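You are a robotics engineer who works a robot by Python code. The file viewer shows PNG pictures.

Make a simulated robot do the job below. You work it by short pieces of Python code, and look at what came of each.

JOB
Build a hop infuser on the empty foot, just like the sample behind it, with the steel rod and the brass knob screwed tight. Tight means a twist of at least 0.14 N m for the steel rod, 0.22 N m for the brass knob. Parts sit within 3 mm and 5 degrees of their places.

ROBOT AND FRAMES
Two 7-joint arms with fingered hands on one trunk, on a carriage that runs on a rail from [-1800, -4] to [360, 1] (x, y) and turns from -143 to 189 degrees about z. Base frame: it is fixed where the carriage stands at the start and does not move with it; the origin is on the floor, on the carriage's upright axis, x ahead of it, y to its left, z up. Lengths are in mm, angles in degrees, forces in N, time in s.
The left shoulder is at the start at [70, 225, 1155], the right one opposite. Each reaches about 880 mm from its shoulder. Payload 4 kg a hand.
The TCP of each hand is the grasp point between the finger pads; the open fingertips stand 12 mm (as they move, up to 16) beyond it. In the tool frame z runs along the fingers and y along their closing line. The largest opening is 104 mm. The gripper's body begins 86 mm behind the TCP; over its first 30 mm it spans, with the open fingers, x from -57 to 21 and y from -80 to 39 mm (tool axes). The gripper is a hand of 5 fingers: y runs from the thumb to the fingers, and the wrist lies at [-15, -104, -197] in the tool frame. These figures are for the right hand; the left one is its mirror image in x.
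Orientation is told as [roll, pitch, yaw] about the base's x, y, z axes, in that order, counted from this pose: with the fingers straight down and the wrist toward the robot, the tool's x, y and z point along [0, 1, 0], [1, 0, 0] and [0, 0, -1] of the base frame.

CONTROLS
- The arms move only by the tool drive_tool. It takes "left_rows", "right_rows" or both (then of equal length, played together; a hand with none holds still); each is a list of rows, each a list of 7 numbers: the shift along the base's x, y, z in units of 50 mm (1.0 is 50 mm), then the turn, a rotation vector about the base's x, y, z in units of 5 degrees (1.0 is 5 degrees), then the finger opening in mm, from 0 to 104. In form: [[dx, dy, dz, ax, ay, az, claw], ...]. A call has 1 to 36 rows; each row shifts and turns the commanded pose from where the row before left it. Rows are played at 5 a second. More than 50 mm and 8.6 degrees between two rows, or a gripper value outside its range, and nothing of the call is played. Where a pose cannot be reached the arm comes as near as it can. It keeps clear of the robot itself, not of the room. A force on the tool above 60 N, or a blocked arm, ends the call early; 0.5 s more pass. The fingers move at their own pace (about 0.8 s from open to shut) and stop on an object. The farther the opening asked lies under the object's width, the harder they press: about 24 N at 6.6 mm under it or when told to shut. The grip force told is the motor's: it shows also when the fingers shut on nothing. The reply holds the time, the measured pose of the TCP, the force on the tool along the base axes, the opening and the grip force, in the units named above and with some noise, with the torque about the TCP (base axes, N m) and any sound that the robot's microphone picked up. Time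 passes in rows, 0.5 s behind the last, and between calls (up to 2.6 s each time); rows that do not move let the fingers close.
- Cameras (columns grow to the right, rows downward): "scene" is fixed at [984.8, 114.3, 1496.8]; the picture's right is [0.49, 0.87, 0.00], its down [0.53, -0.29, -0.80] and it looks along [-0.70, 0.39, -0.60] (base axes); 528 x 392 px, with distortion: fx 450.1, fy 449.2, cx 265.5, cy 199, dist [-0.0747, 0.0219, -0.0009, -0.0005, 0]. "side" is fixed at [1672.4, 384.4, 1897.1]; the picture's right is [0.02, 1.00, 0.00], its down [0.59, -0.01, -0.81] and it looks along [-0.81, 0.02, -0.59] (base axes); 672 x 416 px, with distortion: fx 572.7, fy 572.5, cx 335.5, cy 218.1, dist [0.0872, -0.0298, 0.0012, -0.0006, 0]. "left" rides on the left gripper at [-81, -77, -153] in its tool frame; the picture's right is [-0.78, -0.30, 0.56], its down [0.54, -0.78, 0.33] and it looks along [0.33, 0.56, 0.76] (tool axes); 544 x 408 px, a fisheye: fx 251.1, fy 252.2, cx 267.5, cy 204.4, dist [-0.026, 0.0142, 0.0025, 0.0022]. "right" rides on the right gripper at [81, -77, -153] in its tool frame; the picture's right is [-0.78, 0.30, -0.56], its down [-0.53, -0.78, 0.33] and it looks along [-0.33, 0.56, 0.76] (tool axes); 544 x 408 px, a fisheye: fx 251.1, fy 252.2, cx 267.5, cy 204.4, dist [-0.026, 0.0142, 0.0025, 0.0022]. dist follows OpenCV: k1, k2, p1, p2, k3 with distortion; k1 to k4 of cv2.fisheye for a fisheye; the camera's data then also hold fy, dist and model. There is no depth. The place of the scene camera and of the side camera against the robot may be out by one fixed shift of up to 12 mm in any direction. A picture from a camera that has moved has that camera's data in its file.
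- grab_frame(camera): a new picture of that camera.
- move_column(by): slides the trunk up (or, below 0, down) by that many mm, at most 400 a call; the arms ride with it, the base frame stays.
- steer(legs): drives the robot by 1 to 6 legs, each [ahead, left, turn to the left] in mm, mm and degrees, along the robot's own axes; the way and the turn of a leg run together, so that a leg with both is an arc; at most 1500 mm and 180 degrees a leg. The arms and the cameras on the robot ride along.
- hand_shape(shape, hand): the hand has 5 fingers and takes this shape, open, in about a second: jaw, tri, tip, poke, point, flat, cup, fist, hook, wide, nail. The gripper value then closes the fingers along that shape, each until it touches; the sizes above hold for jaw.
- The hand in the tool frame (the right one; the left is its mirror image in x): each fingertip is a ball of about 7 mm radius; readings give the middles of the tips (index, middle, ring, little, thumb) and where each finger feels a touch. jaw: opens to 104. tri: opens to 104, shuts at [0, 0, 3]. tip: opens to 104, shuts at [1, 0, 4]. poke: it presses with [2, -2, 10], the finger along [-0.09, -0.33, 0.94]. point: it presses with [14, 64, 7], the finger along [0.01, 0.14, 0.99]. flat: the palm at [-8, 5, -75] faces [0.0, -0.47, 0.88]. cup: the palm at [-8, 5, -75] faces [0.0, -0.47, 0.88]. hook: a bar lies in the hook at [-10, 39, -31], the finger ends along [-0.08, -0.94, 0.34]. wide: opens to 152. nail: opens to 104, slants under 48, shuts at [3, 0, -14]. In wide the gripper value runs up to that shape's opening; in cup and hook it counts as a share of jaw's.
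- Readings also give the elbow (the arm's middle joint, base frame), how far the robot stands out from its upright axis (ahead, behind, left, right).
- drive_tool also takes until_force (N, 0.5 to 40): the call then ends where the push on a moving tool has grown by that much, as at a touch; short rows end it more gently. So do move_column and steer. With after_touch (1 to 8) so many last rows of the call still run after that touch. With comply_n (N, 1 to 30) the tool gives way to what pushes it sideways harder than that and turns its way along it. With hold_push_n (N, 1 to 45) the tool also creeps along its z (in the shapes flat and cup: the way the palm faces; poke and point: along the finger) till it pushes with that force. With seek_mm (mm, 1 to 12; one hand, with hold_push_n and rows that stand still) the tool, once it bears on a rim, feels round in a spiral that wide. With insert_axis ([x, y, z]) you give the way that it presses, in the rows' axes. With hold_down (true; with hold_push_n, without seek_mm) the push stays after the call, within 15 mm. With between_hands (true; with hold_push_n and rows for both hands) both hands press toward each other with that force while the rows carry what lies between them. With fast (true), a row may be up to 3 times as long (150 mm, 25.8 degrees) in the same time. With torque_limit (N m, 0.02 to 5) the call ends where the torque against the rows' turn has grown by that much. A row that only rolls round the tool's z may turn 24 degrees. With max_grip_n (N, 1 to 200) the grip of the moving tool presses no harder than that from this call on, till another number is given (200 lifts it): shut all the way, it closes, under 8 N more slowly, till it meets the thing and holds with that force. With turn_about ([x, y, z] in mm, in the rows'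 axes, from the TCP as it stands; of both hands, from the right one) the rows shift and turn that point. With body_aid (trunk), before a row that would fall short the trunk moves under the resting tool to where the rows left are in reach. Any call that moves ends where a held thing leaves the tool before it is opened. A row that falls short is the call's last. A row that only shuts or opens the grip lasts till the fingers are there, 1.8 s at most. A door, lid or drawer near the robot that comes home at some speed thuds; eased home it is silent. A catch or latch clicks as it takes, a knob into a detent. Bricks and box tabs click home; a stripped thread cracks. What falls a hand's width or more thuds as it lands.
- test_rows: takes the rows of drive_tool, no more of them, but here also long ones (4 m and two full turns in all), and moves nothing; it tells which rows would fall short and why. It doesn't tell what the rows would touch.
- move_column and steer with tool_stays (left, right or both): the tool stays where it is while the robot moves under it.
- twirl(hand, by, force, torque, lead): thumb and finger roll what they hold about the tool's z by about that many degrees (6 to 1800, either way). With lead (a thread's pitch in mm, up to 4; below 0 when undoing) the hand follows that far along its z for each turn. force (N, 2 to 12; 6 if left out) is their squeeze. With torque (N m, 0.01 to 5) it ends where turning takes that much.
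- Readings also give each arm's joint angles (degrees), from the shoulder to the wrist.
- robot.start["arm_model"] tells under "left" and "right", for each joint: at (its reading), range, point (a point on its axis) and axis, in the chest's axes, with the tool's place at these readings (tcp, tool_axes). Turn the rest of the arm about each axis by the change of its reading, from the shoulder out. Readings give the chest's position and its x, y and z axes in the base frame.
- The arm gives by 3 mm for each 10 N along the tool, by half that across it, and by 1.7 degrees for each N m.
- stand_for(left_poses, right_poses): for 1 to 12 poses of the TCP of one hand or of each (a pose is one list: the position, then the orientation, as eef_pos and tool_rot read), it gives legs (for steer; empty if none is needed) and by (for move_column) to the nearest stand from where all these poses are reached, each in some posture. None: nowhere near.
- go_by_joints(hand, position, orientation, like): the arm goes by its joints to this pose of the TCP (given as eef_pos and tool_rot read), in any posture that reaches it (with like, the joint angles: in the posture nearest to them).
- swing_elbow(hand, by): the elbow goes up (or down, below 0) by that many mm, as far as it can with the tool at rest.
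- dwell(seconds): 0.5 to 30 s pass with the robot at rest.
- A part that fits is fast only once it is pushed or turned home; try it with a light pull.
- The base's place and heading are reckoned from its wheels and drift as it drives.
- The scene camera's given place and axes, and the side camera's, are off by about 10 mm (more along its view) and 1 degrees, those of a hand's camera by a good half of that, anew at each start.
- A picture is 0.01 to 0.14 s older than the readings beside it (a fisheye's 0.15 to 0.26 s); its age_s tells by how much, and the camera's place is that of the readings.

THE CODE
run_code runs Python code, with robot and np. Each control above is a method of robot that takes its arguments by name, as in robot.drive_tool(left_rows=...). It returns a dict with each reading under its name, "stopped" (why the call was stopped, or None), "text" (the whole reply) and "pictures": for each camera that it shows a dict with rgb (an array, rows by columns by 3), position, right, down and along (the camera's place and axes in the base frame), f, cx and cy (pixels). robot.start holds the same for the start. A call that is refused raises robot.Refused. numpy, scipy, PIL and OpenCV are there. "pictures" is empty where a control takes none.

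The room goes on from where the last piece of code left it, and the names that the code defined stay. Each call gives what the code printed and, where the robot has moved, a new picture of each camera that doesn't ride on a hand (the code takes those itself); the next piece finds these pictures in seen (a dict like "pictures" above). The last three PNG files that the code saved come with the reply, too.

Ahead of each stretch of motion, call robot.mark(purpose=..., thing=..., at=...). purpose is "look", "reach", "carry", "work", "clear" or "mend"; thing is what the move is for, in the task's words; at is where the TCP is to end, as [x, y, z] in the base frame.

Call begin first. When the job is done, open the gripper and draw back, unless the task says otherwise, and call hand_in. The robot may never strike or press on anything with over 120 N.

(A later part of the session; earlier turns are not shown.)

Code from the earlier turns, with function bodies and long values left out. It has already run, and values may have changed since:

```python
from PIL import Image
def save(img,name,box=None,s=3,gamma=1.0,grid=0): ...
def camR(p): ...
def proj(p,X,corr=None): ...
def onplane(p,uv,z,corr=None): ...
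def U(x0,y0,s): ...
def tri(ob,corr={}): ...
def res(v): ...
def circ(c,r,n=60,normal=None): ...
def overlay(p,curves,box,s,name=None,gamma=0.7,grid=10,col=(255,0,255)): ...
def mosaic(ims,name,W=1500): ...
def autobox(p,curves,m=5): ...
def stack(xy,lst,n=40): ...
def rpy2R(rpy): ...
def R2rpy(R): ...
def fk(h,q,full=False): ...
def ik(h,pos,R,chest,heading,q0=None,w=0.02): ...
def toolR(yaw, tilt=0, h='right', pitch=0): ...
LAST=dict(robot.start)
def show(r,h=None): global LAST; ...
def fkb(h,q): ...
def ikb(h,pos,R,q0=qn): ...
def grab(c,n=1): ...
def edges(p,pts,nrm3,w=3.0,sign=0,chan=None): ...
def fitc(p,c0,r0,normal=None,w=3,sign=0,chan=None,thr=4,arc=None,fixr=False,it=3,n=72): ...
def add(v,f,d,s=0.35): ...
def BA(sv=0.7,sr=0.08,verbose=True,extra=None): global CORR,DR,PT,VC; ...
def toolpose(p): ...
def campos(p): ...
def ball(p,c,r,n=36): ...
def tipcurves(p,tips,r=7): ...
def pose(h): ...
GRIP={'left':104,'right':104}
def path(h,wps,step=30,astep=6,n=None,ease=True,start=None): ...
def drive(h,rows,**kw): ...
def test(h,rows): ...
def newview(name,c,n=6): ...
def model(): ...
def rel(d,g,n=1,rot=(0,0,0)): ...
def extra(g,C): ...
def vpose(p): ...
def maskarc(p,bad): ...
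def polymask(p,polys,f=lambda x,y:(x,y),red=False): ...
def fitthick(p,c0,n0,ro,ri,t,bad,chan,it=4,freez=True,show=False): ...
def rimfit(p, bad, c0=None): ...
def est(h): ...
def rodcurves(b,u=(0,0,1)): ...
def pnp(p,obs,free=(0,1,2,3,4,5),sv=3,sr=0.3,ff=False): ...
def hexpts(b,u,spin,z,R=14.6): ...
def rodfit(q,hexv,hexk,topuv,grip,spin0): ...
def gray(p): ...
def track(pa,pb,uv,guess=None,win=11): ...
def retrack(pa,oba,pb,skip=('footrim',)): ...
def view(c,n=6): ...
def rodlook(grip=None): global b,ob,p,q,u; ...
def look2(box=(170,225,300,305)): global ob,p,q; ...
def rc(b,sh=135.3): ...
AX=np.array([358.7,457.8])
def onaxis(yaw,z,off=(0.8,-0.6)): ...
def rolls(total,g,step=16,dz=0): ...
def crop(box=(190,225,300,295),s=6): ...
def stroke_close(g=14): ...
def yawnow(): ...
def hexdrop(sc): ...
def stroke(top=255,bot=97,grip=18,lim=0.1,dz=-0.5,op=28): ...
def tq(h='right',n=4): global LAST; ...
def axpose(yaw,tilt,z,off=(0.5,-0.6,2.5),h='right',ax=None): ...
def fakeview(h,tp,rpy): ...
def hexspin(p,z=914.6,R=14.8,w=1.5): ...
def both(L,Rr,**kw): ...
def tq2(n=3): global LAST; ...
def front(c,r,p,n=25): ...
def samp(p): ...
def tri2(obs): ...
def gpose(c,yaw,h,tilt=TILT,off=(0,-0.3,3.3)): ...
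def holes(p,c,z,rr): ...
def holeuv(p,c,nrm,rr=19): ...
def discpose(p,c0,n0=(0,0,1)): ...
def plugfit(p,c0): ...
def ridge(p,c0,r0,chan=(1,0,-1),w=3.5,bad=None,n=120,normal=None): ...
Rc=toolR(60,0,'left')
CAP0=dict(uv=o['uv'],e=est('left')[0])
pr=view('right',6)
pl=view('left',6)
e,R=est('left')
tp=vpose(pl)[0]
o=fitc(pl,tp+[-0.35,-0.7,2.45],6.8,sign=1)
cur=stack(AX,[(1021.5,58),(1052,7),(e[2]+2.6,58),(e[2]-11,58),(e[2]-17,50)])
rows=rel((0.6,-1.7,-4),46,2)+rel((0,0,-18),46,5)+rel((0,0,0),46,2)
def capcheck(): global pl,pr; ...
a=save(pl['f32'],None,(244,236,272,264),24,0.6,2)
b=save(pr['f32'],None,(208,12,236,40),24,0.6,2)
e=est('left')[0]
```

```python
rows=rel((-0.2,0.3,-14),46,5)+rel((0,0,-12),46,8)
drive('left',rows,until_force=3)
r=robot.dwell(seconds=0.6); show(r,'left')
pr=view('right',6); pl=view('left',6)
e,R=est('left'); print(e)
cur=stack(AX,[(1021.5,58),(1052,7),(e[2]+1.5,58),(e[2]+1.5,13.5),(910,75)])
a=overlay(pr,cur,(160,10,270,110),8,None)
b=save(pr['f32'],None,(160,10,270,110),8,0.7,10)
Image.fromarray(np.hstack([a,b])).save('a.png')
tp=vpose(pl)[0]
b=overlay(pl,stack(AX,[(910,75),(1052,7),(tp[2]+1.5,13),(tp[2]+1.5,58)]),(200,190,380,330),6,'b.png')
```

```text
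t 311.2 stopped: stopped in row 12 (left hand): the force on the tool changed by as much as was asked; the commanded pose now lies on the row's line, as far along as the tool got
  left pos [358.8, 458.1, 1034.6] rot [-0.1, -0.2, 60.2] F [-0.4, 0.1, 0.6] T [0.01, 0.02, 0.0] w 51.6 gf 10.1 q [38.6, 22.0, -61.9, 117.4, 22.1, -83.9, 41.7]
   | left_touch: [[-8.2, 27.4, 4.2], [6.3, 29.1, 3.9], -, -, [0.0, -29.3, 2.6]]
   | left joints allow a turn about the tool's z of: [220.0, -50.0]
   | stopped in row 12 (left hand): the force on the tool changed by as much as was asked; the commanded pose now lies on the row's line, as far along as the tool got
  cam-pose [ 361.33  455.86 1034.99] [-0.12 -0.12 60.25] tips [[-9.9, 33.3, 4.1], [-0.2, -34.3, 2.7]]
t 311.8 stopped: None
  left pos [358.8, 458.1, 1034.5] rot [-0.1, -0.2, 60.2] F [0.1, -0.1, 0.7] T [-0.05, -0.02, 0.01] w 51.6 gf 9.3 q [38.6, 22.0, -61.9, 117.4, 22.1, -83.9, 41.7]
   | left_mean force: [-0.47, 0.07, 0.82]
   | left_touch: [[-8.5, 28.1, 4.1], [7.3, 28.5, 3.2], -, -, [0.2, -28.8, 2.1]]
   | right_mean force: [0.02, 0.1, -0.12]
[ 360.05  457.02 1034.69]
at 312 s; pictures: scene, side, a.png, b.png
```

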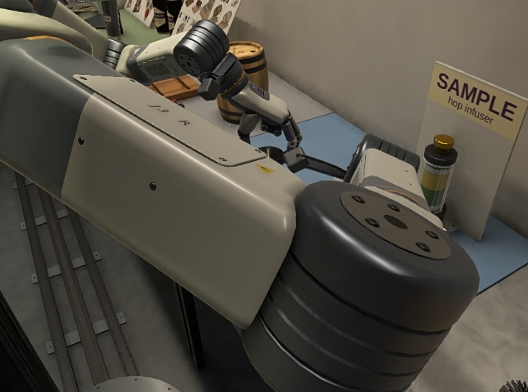

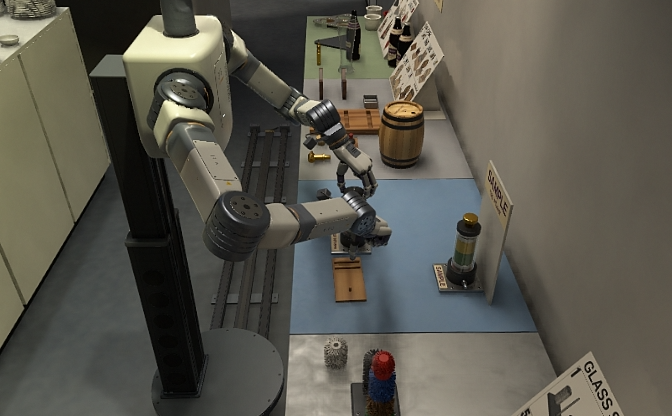

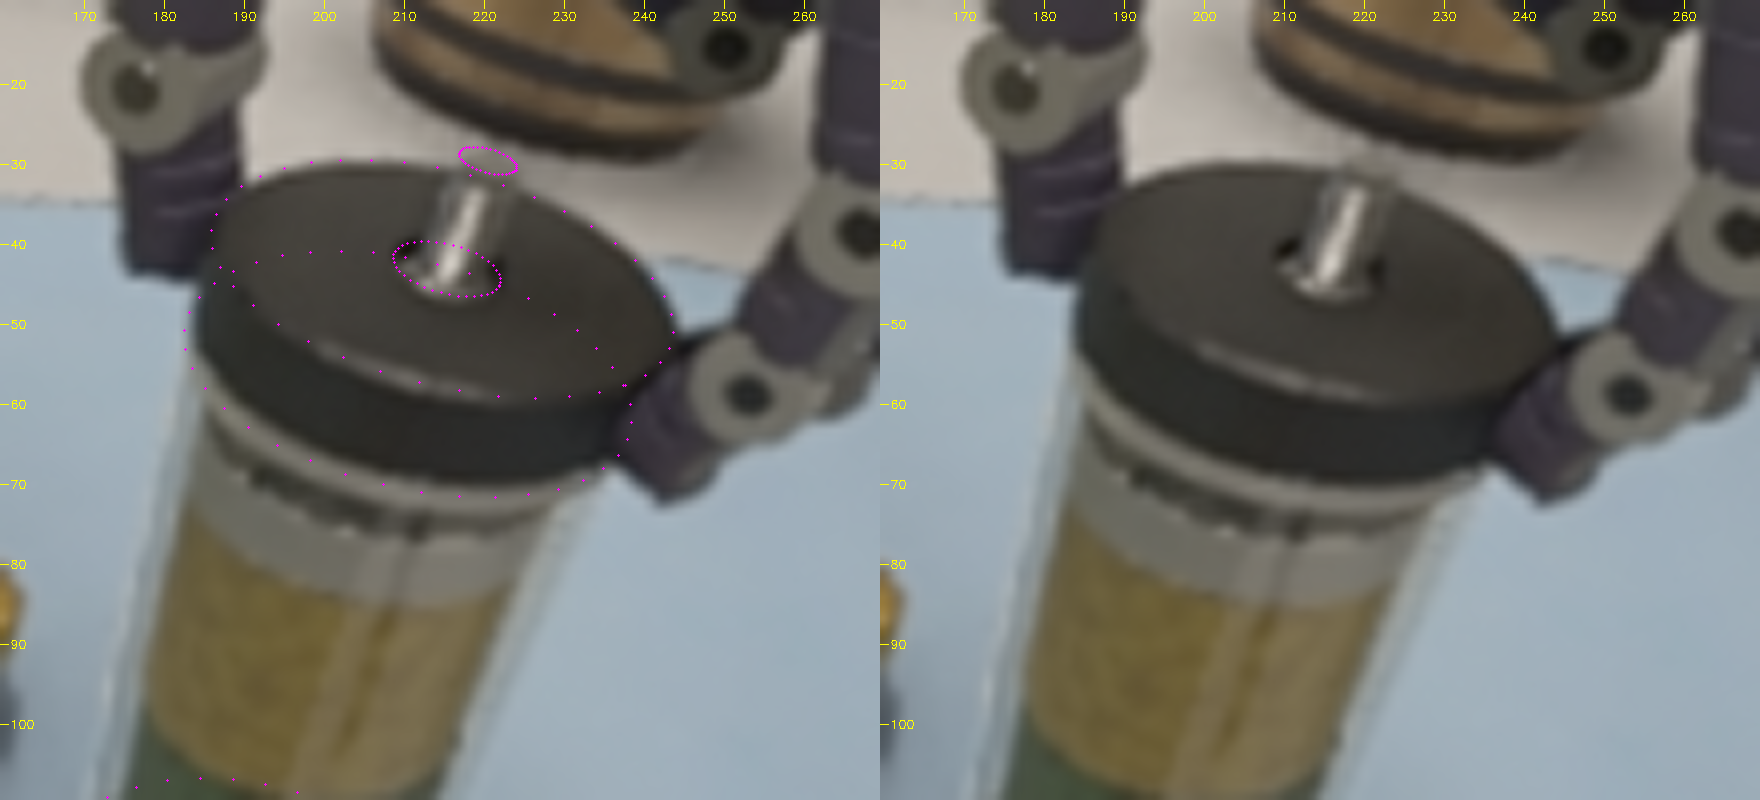

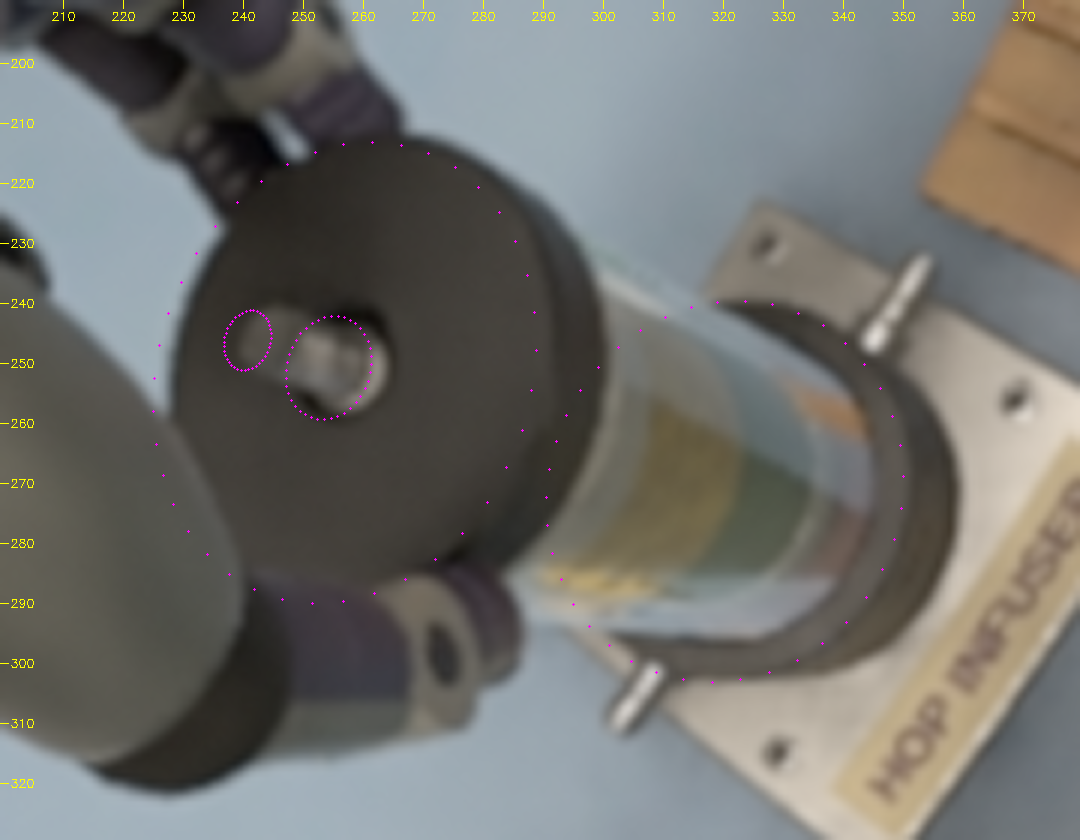

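```python
kn=np.array([238.7,417.4])
e,R=est('left')
for yaw in (60,75,85):
    Rk=toolR(yaw,0,'left')
    rows=rel((0,0,45),76,1)
    rr=path('left',[((AX[0],AX[1],1082),Rk,40)],step=45,astep=8,ease=False,start=(e,R))+rolls(-(yaw+110),40,step=20)
    print('yaw',yaw); test('left',rr)
q=np.array(LAST['left_joint angles'])
print([ (j['range']) for j in robot.start['arm_model']['left']['joints']] if 'joints' in robot.start['arm_model']['left'] else robot.start['arm_model']['left'])
```

```text
yaw 60
12 rows: every row is in reach
left fingertips at the last pose, as now bent (base frame): [[338.0, 429.0, 1078.0], [355.0, 423.0, 1078.0], [384.0, 453.0, 1147.0], [395.0, 450.0, 1152.0], [369.0, 489.0, 1079.0]]
yaw 75
13 rows: every row is in reach
left fingertips at the last pose, as now bent (base frame): [[338.0, 429.0, 1078.0], [355.0, 423.0, 1078.0], [384.0, 453.0, 1147.0], [395.0, 450.0, 1152.0], [369.0, 489.0, 1079.0]]
yaw 85
15 rows: every row is in reach
left fingertips at the last pose, as now bent (base frame): [[338.0, 429.0, 1078.0], [355.0, 423.0, 1078.0], [384.0, 453.0, 1147.0], [395.0, 450.0, 1152.0], [370.0, 489.0, 1079.0]]
{'at': [-8.79, 77.5, 66.52, 118.91, 91.98, -111.67, 18.7], 'range': [[-66.0, 170.0], [-23.0, 147.0], [-147.0, 147.0], [2.0, 144.0], [-164.0, 164.0], [-115.0, 115.0], [-172.0, 172.0]], 'point': [[70.0, 155.0, 0.0], [70.0, 225.0, 0.0], [66.6, 324.6, -21.8], [69.3, 560.9, -56.3], [123.1, 549.4, 32.4], [227.6, 484.5, 211.9], [260.8, 484.5, 168.0]], 'axis': [[0.0, -1.0, 0.0], [0.9883, 0.0, -0.1528], [0.0331, -0.9763, 0.214], [0.8469, -0.0863, -0.5246], [-0.4805, 0.2982, -0.8247], [-0.2567, -0.947, -0.1929], [-0.6019, 0.0005, 0.7986]], 'slides': [False, False, False, False, False, False, False], 'tcp': [332.1, 469.4, 14.6], 'tool_axes': [[0.0007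, 1.0, -0.0001], [1.0, -0.0007, 0.0001], [0.0001, -0.0001, -1.0]]}
at 312 s; pictures: scene, side
```

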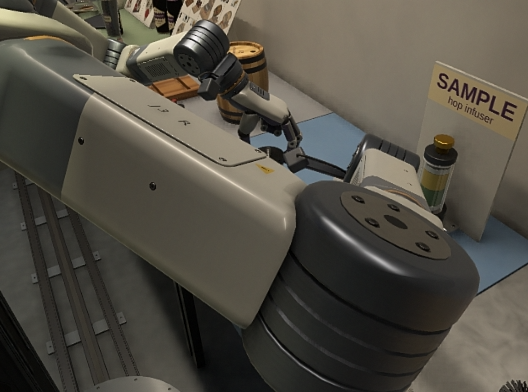

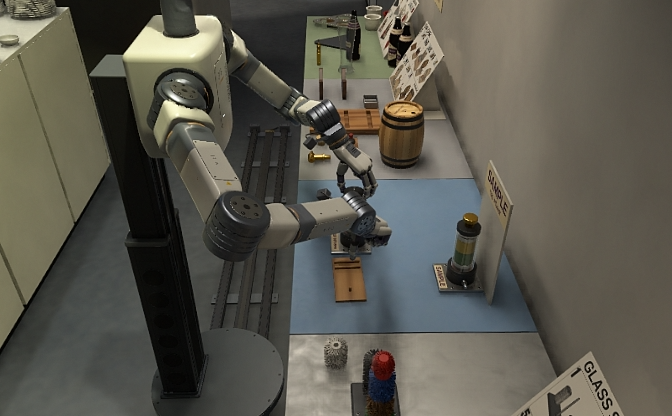

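```python
robot.mark(purpose='clear',thing='cap',at=[359,457,1072])
e,R=est('left')
GRIP['left']=72
drive('left',rel((0,0,0),72,2)+path('left',[((e[0],e[1],1072),None,72)],step=25,start=(e,R)))
robot.mark(purpose='reach',thing='brass knob',at=[kn[0],kn[1],883.5])
Rk=toolR(70,0,'left')
e,R=est('left')
rows=path('left',[((e[0]-40,e[1]-8,1078),None,72),((kn[0]+12,kn[1]+6,1030),Rk,60),((kn[0]+1.5,kn[1]+1,922),Rk,54)],step=32,start=(e,R))+rel((0,0,0),54,2)
drive('left',rows)
pr=view('right',6); pl=view('left',6)
cur=stack(AX,[(910,75),(1036,58),(1052,7)])
a=overlay(pr,cur,(120,10,270,170),6,'a.png')
b=overlay(pl,stack(kn,[(885.3,35),(874,35),(859.5,20)])+tipcurves(pl,np.array(LAST['left_fingertips'])[[0,1,4]]),(220,190,330,320),8,'b.png')
print(est('left'))
```

```text
t 313.7 stopped: None
  left pos [360.9, 456.6, 1073.9] rot [-0.1, -0.3, 60.3] F [0.1, 0.5, -0.6] T [-0.02, -0.03, -0.04] w 73.3 gf 0.0 q [41.7, 20.6, -59.5, 120.0, 25.3, -89.6, 41.8]
   | left joints allow a turn about the tool's z of: [220.0, -40.0]
  cam-pose [ 360.82  456.96 1073.92] [-0.1  -0.34 60.32] tips [[-8.8, 42.6, 4.6], [-0.8, -43.0, 3.2]]
t 316.1 stopped: None
  left pos [238.4, 417.8, 918.3] rot [-0.3, 0.2, 69.7] F [-0.3, -0.4, -1.0] T [-0.01, 0.01, 0.0] w 53.4 gf 0.1 q [18.7, 40.5, -59.1, 119.4, 9.9, -65.6, 48.0]
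   | left_mean force: [-0.28, -0.13, -0.61]
   | right_mean force: [-0.07, 0.2, -0.28]
   | left joints allow a turn about the tool's z of: [240.0, -90.0]
  cam-pose [238.3  417.63 918.27] [-0.22  0.16 69.78] tips [[-8.8, 33.5, 4.4], [-0.7, -34.6, 3.0]]
(array([238.35, 417.72, 918.29]), array([[-0.94,  0.35,  0.  ],
       [ 0.35,  0.94, -0.  ],
       [-0.  , -0.  , -1.  ]]))
at 316 s; pictures: scene, side, a.png, b.png
```

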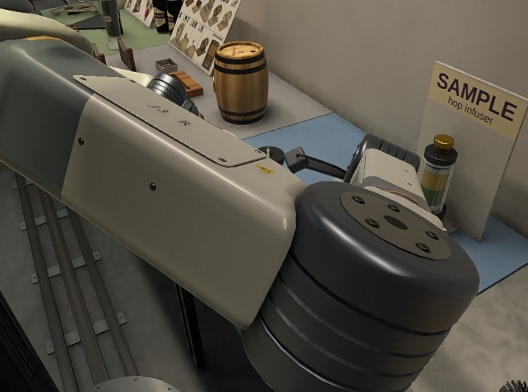

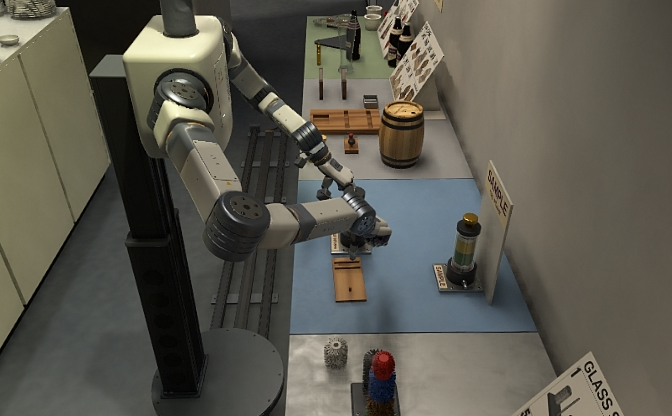

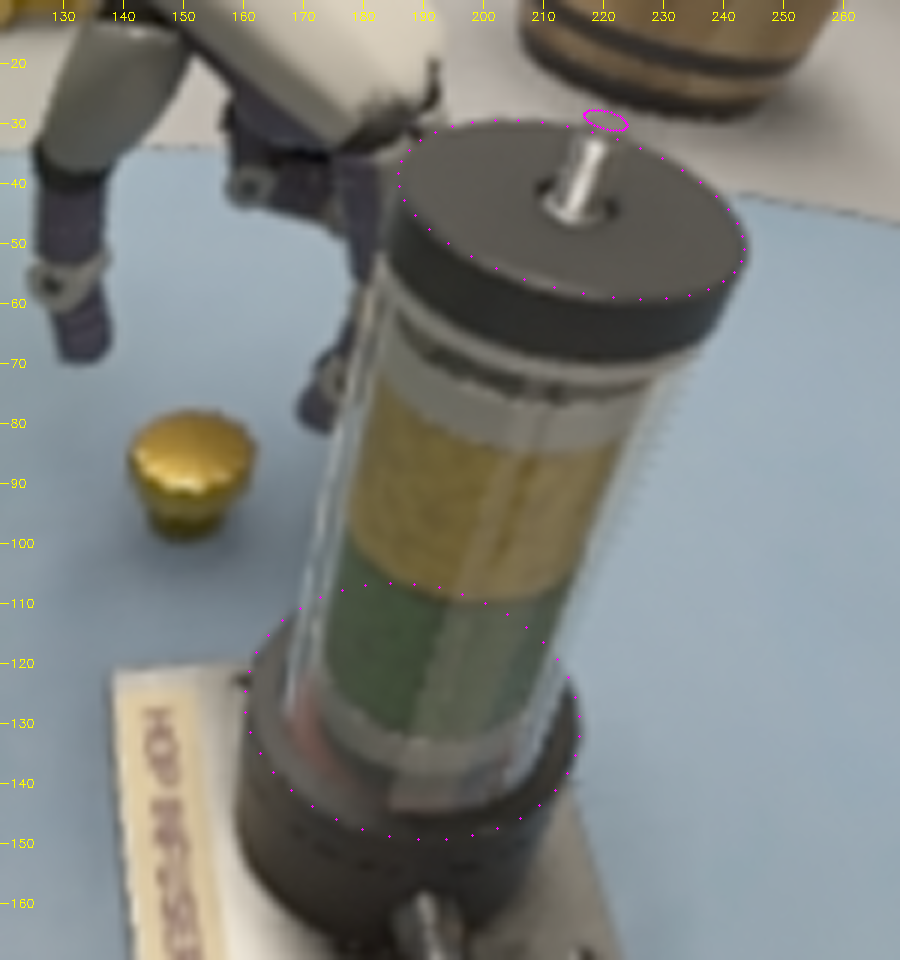

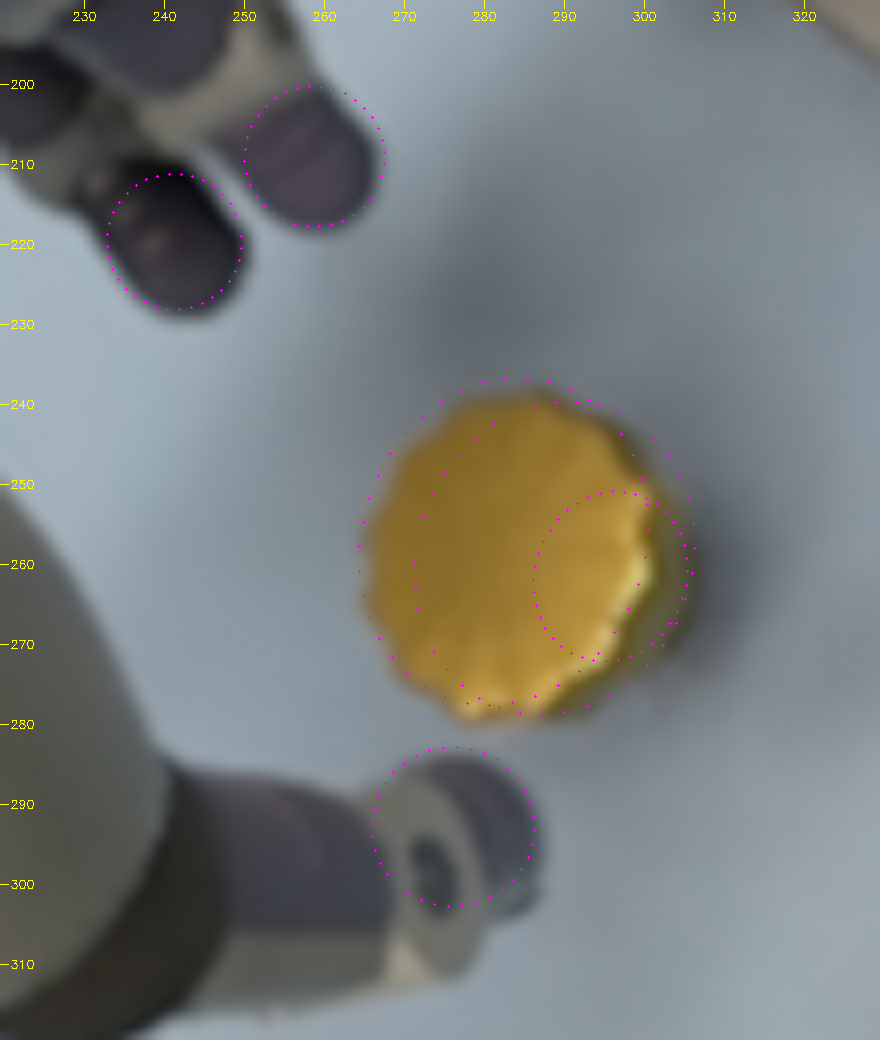

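```python
def knobfit(p,c0,r0=17):
    # outline of the top face against the blue mat, left/top part only by colour
    return fitc(p,c0,r0,sign=0,w=3,chan=(1,0.3,-1.3),thr=3)
ims=[]
for c in [(238.3,416.6)]:
    ims.append(overlay(pr,stack(c,[(885.3,35),(873.3,35),(859.5,20)]),(134,70,170,106),24,None))
    ims.append(overlay(pl,stack(c,[(885.3,35),(873.3,35)]),(258,232,312,286),16,None))
Image.fromarray(np.hstack(ims)).save('a.png')
Image.fromarray(np.hstack([save(pr['f32'],None,(134,70,170,106),24,0.7,5),save(pl['f32'],None,(258,232,312,286),16,0.7,5)])).save('b.png')
```

```text
at 316 s; pictures: a.png, b.png
```

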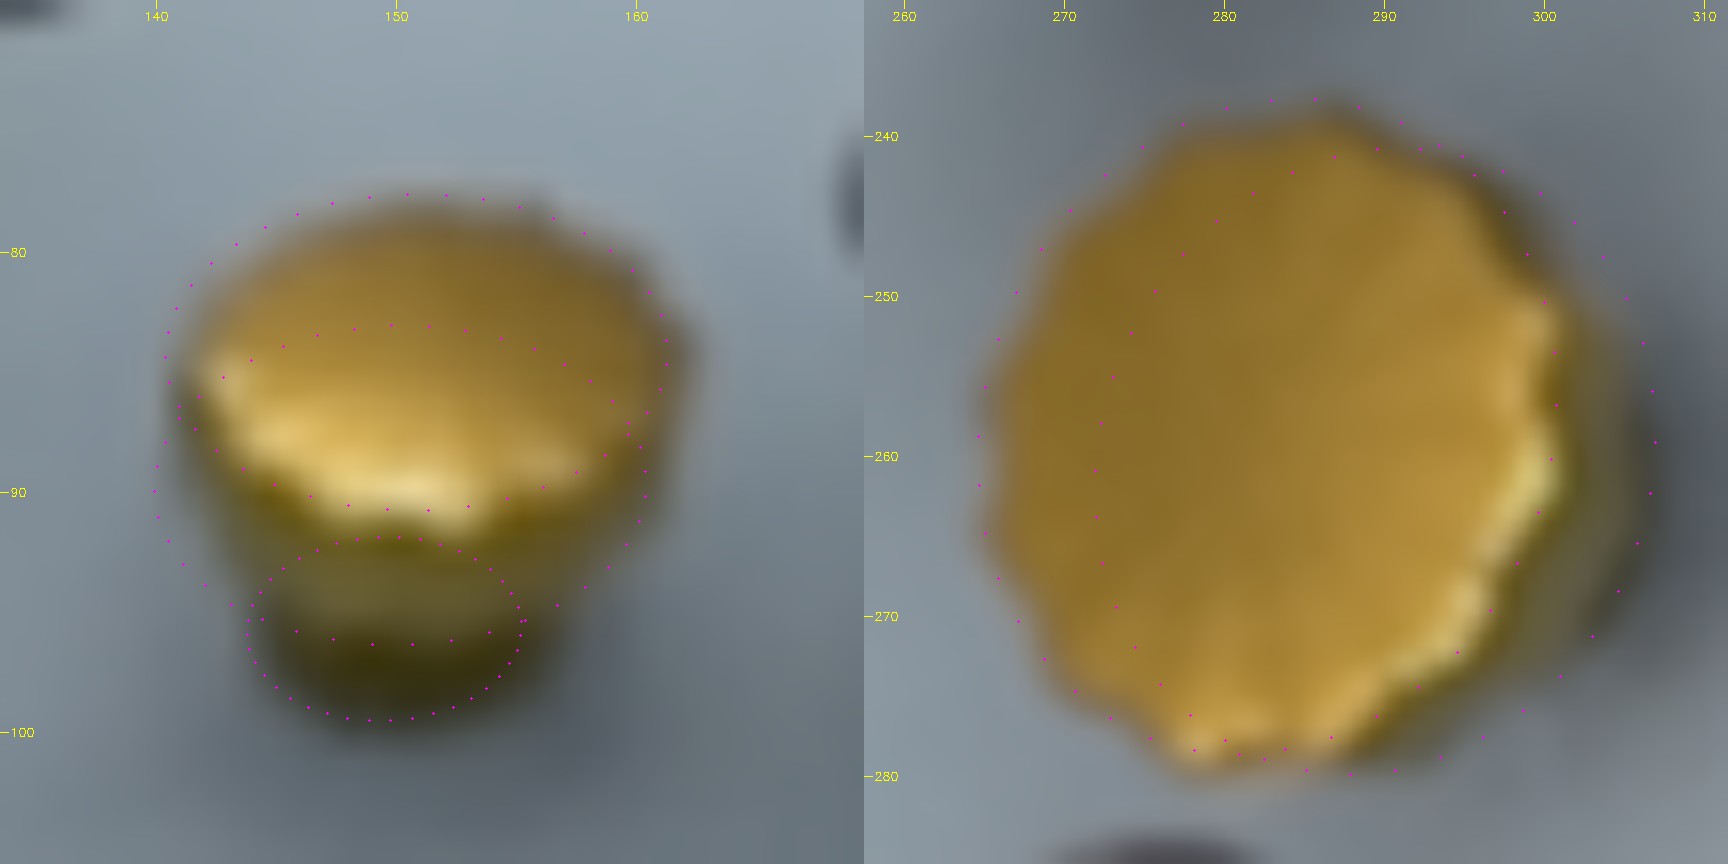

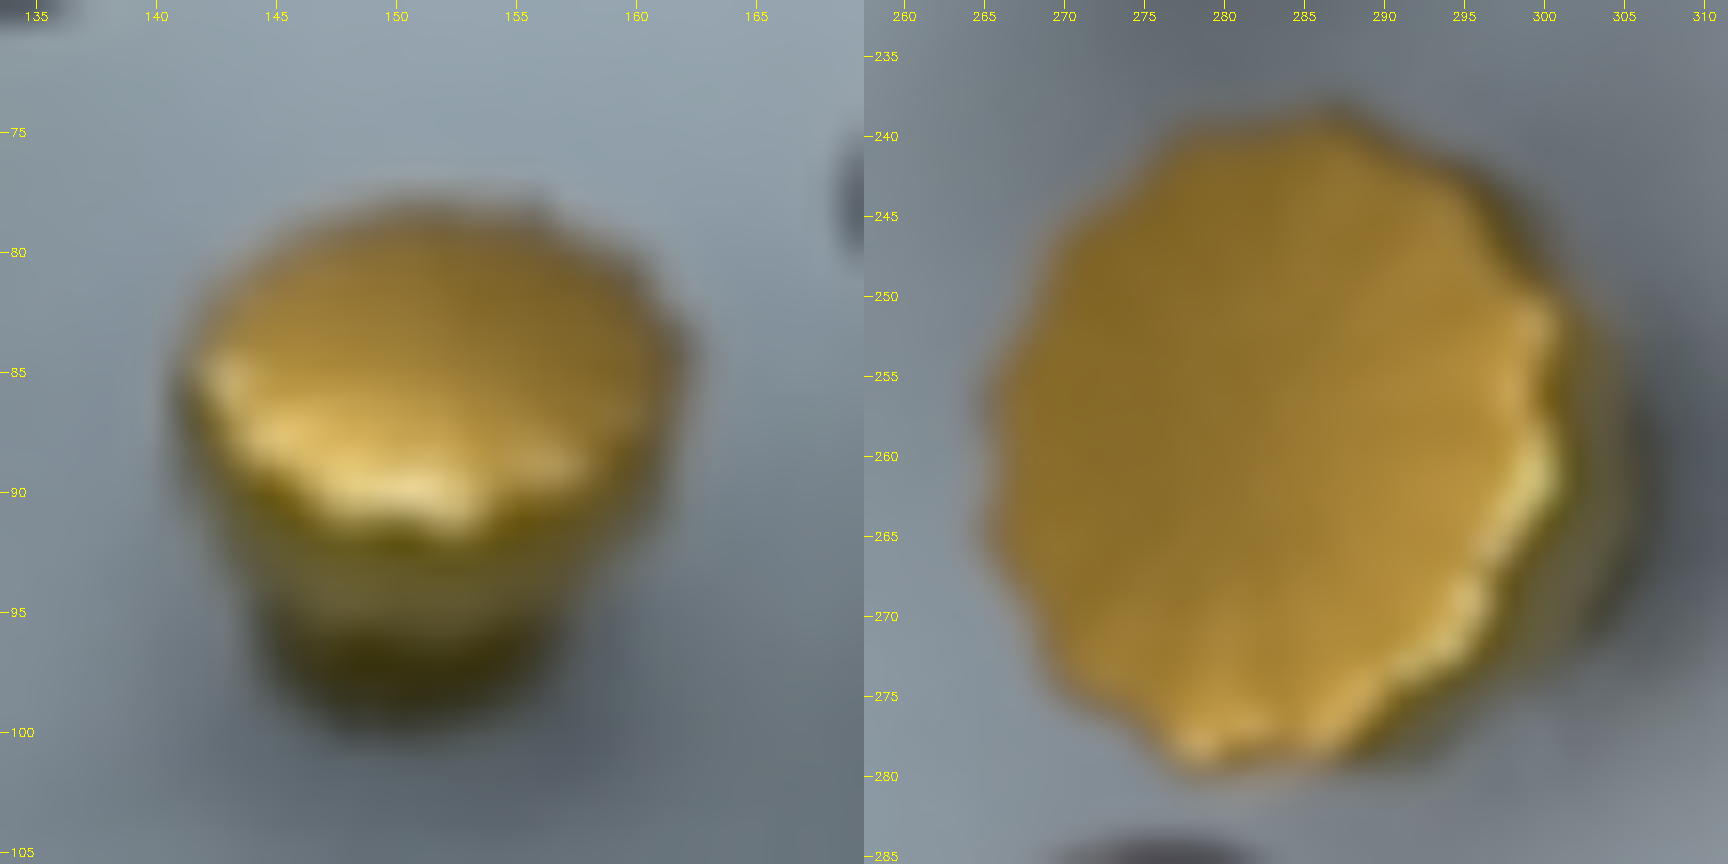

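```python
e,R=est('left')
rows=path('left',[((238.4,417.7,882.3),Rk,44)],step=13,start=(e,R))
drive('left',rows+rel((0,0,0),44,2),until_force=5)
pr=view('right',6); pl=view('left',6)
e,R=est('left'); print(e); tp=vpose(pl)[0]
a=overlay(pr,stack((238.2,417.3),[(884.5,35),(872.5,35),(859.5,20)]),(120,55,185,120),13,None)
b=overlay(pl,stack(tp[:2]+[-0.3,-0.5],[(884.5,35)])+tipcurves(pl,np.array(LAST['left_fingertips'])[[0,1,4]]),(215,190,319,310),7,None)
Image.fromarray(np.hstack([a[:840],b[:840]])).save('a.png')
```

```text
t 318.1 stopped: None
  left pos [237.3, 417.1, 885.0] rot [-0.3, 0.2, 69.7] F [-0.3, 0.3, -0.1] T [-0.01, -0.03, 0.01] w 44.2 gf 0.0 q [17.1, 39.5, -60.5, 114.1, 7.1, -60.5, 48.8]
   | left_mean force: [-0.54, -0.08, -0.13]
   | right_mean force: [-0.48, -0.13, 0.47]
   | left joints allow a turn about the tool's z of: [240.0, -100.0]
  cam-pose [237.08 417.79 884.85] [-0.24  0.23 69.85] tips [[-9.0, 29.4, 4.1], [-0.2, -29.8, 3.0]]
[237.19 417.44 884.93]
at 318 s; pictures: scene, side, a.png
```

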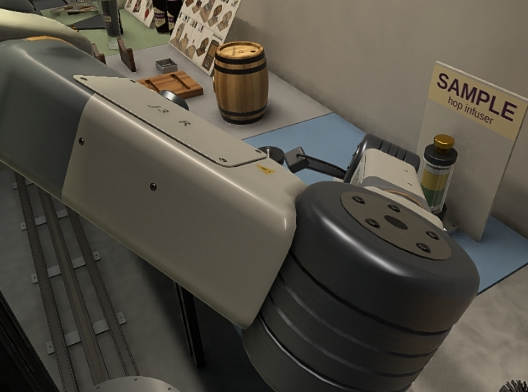

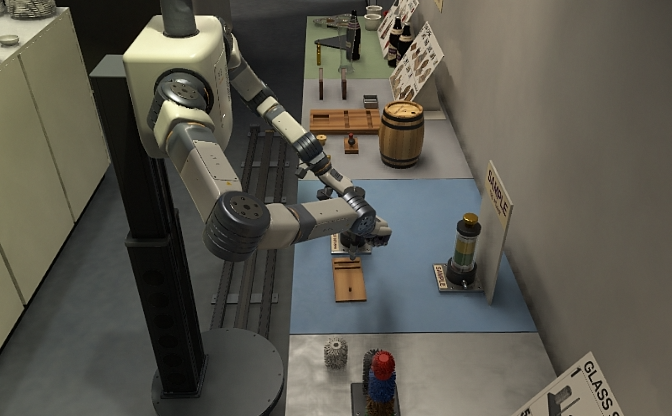

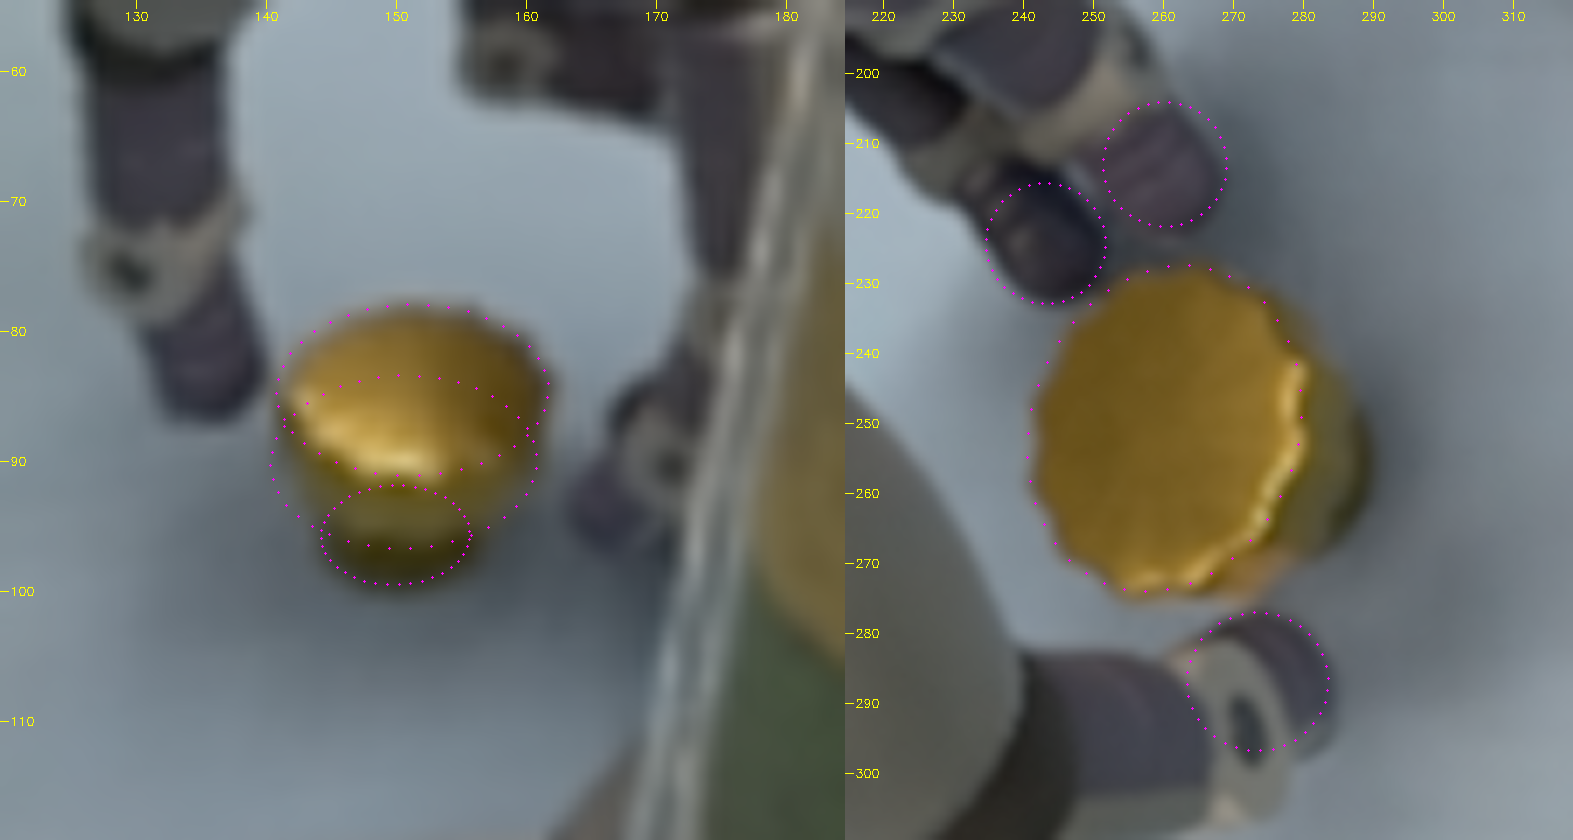

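```python
drive('left',rel((0.2,0,-2.8),40,2)+rel((0,0,0),22,3),max_grip_n=10)
pr=view('right',6); pl=view('left',6)
e,R=est('left'); print(e); tp=vpose(pl)[0]
a=overlay(pr,stack((238.2,417.3),[(884.5,35),(872.5,35),(859.5,20)]),(120,55,185,120),13,None)
b=overlay(pl,stack(tp[:2]+[-0.3,-0.5],[(884.5,35)])+tipcurves(pl,np.array(LAST['left_fingertips'])[[0,1,4]]),(215,190,319,310),7,None)
Image.fromarray(np.hstack([a[:840],b[:840]])).save('a.png')
KN0=dict(pl=pl,e=e,tp=tp); print(LAST['left_fingertips'])
```

```text
t 319.6 stopped: None
  left pos [237.6, 419.4, 882.1] rot [-0.3, 0.2, 69.7] F [0.5, 0.4, 1.2] T [0.04, 0.04, 0.01] w 32.9 gf 7.1 q [17.1, 39.2, -60.6, 113.4, 6.9, -60.0, 48.8]
   | left_mean force: [-0.36, 0.05, 1.39]
   | left_touch: [[-6.7, 17.9, 4.2], [6.7, 17.8, 2.4], -, -, [-0.5, -16.7, 2.6]]
   | right_mean force: [0.03, -0.02, 0.01]
   | left joints allow a turn about the tool's z of: [240.0, -100.0]
  cam-pose [238.86 418.59 881.59] [-0.25  0.13 69.81] tips [[-9.0, 22.9, 3.9], [0.3, -22.1, 2.1]]
[238.23 418.99 881.84]
[[-9.0, 22.9, 3.9], [9.2, 23.2, 3.0], [25.0, -6.8, -63.4], [35.9, -7.2, -69.5], [0.3, -22.1, 2.1]]
at 320 s; pictures: scene, side, a.png
```

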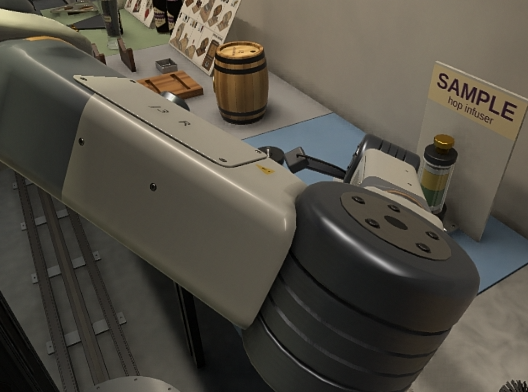

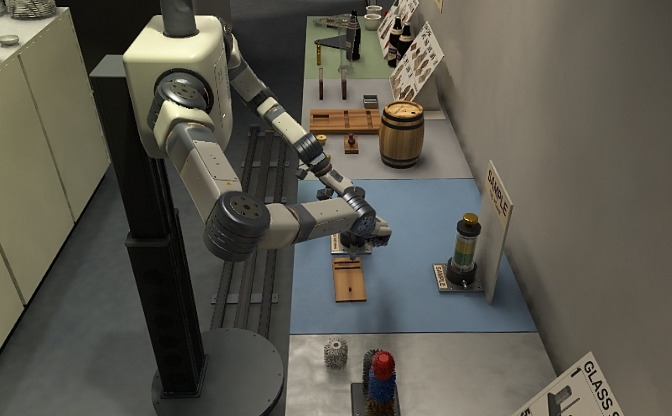

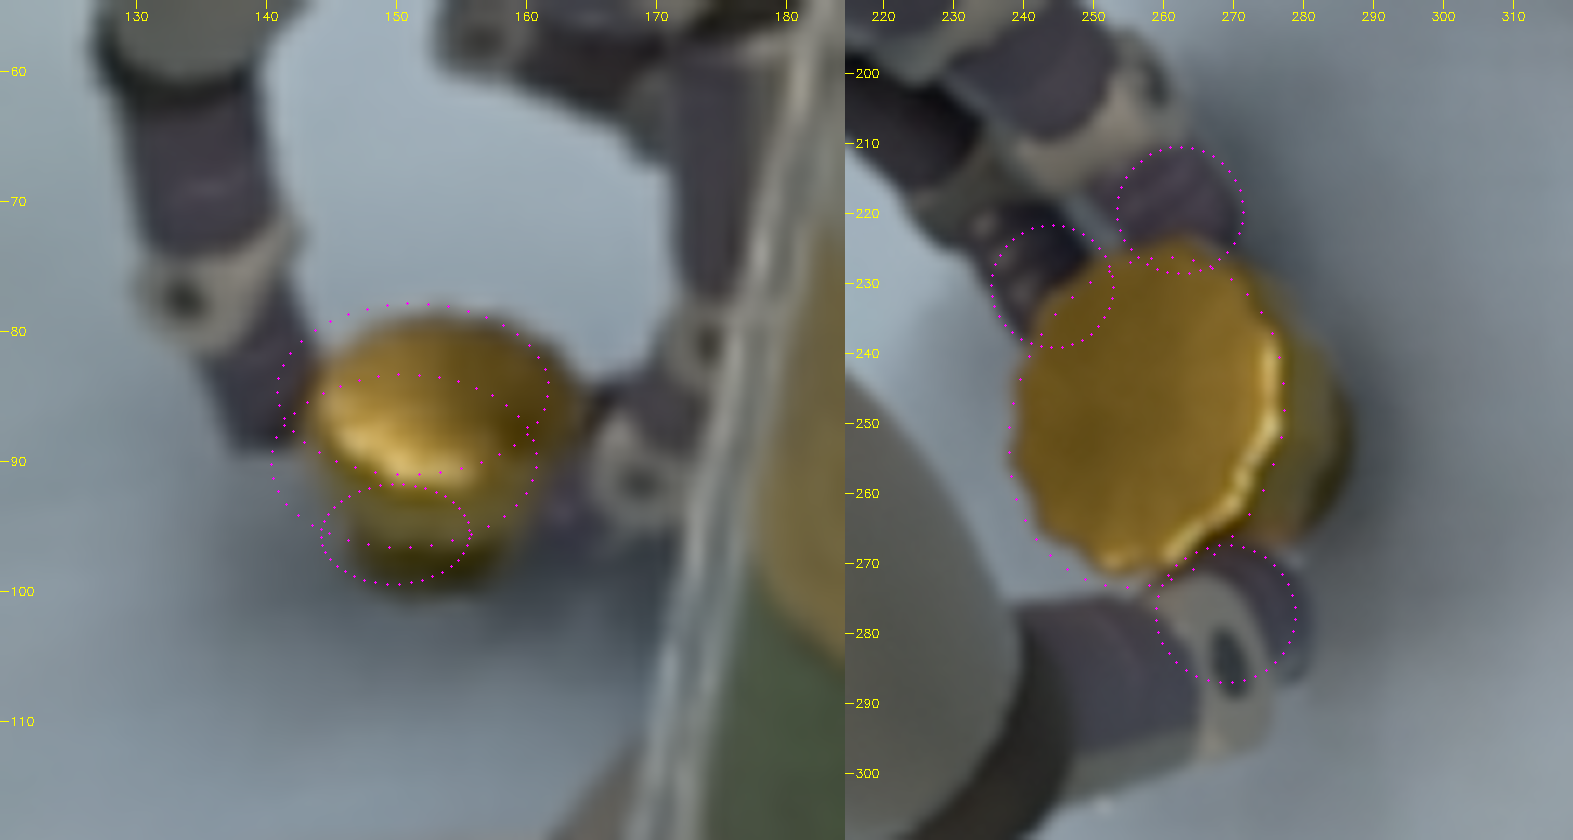

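```python
robot.mark(purpose='carry',thing='brass knob',at=[358.3,456.5,1068])
e,R=est('left')
off=Rk@np.array([0,1.3,0])
tgt=np.array([AX[0]-off[0],AX[1]-off[1],1083.0])
rows=rel((0,0,0),22,1)+path('left',[((e[0]+1,e[1],e[2]+40),None,22),((255,424,1030),Rk,22),((315,443,1092),Rk,22),(tgt,Rk,22)],step=30,start=(e,R))+rel((0,0,0),22,3)
drive('left',rows)
def kcheck(box=(180,0,270,70)):
    global pr,pl
    pr=view('right',6); pl=view('left',6)
    e,R=est('left'); tp=vpose(pl)[0]; print('est',e,'cam',tp)
    cur=stack(AX,[(1036,58),(1052,7),(e[2]+2.6,35),(e[2]-9.4,35),(e[2]-22.5,21)])
    a=overlay(pr,cur,box,10,None); b=save(pr['f32'],None,box,10,0.7,10)
    Image.fromarray(np.hstack([a,b])).save('a.png')
    b=overlay(pl,stack(AX,[(1036,58),(910,75),(tp[2]+2.6,35),(tp[2]-22.5,21)]),(220,205,370,315),8,'b.png')
kcheck()
```

```text
t 322.9 stopped: None
  left pos [357.3, 454.5, 1079.7] rot [0.4, -0.1, 70.3] F [0.2, 1.5, -1.3] T [0.01, -0.01, 0.02] w 32.0 gf 10.2 q [41.1, 17.4, -59.4, 120.7, 19.2, -97.6, 49.7]
   | left_mean force: [0.23, 0.24, -0.81]
   | left_touch: [[-7.5, 17.7, 4.1], [6.0, 18.3, 4.6], -, -, [-1.5, -16.3, 2.8]]
   | right_mean force: [0.23, 0.09, -0.01]
   | left joints allow a turn about the tool's z of: [230.0, -30.0]
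  cam-pose [ 358.19  455.35 1079.77] [ 0.24 -0.1  70.42] tips [[-9.0, 22.9, 3.9], [0.4, -20.9, 2.3]]
est [ 357.74  454.93 1079.73] cam [ 358.19  455.35 1079.77]
at 323 s; pictures: scene, side, a.png, b.png
```

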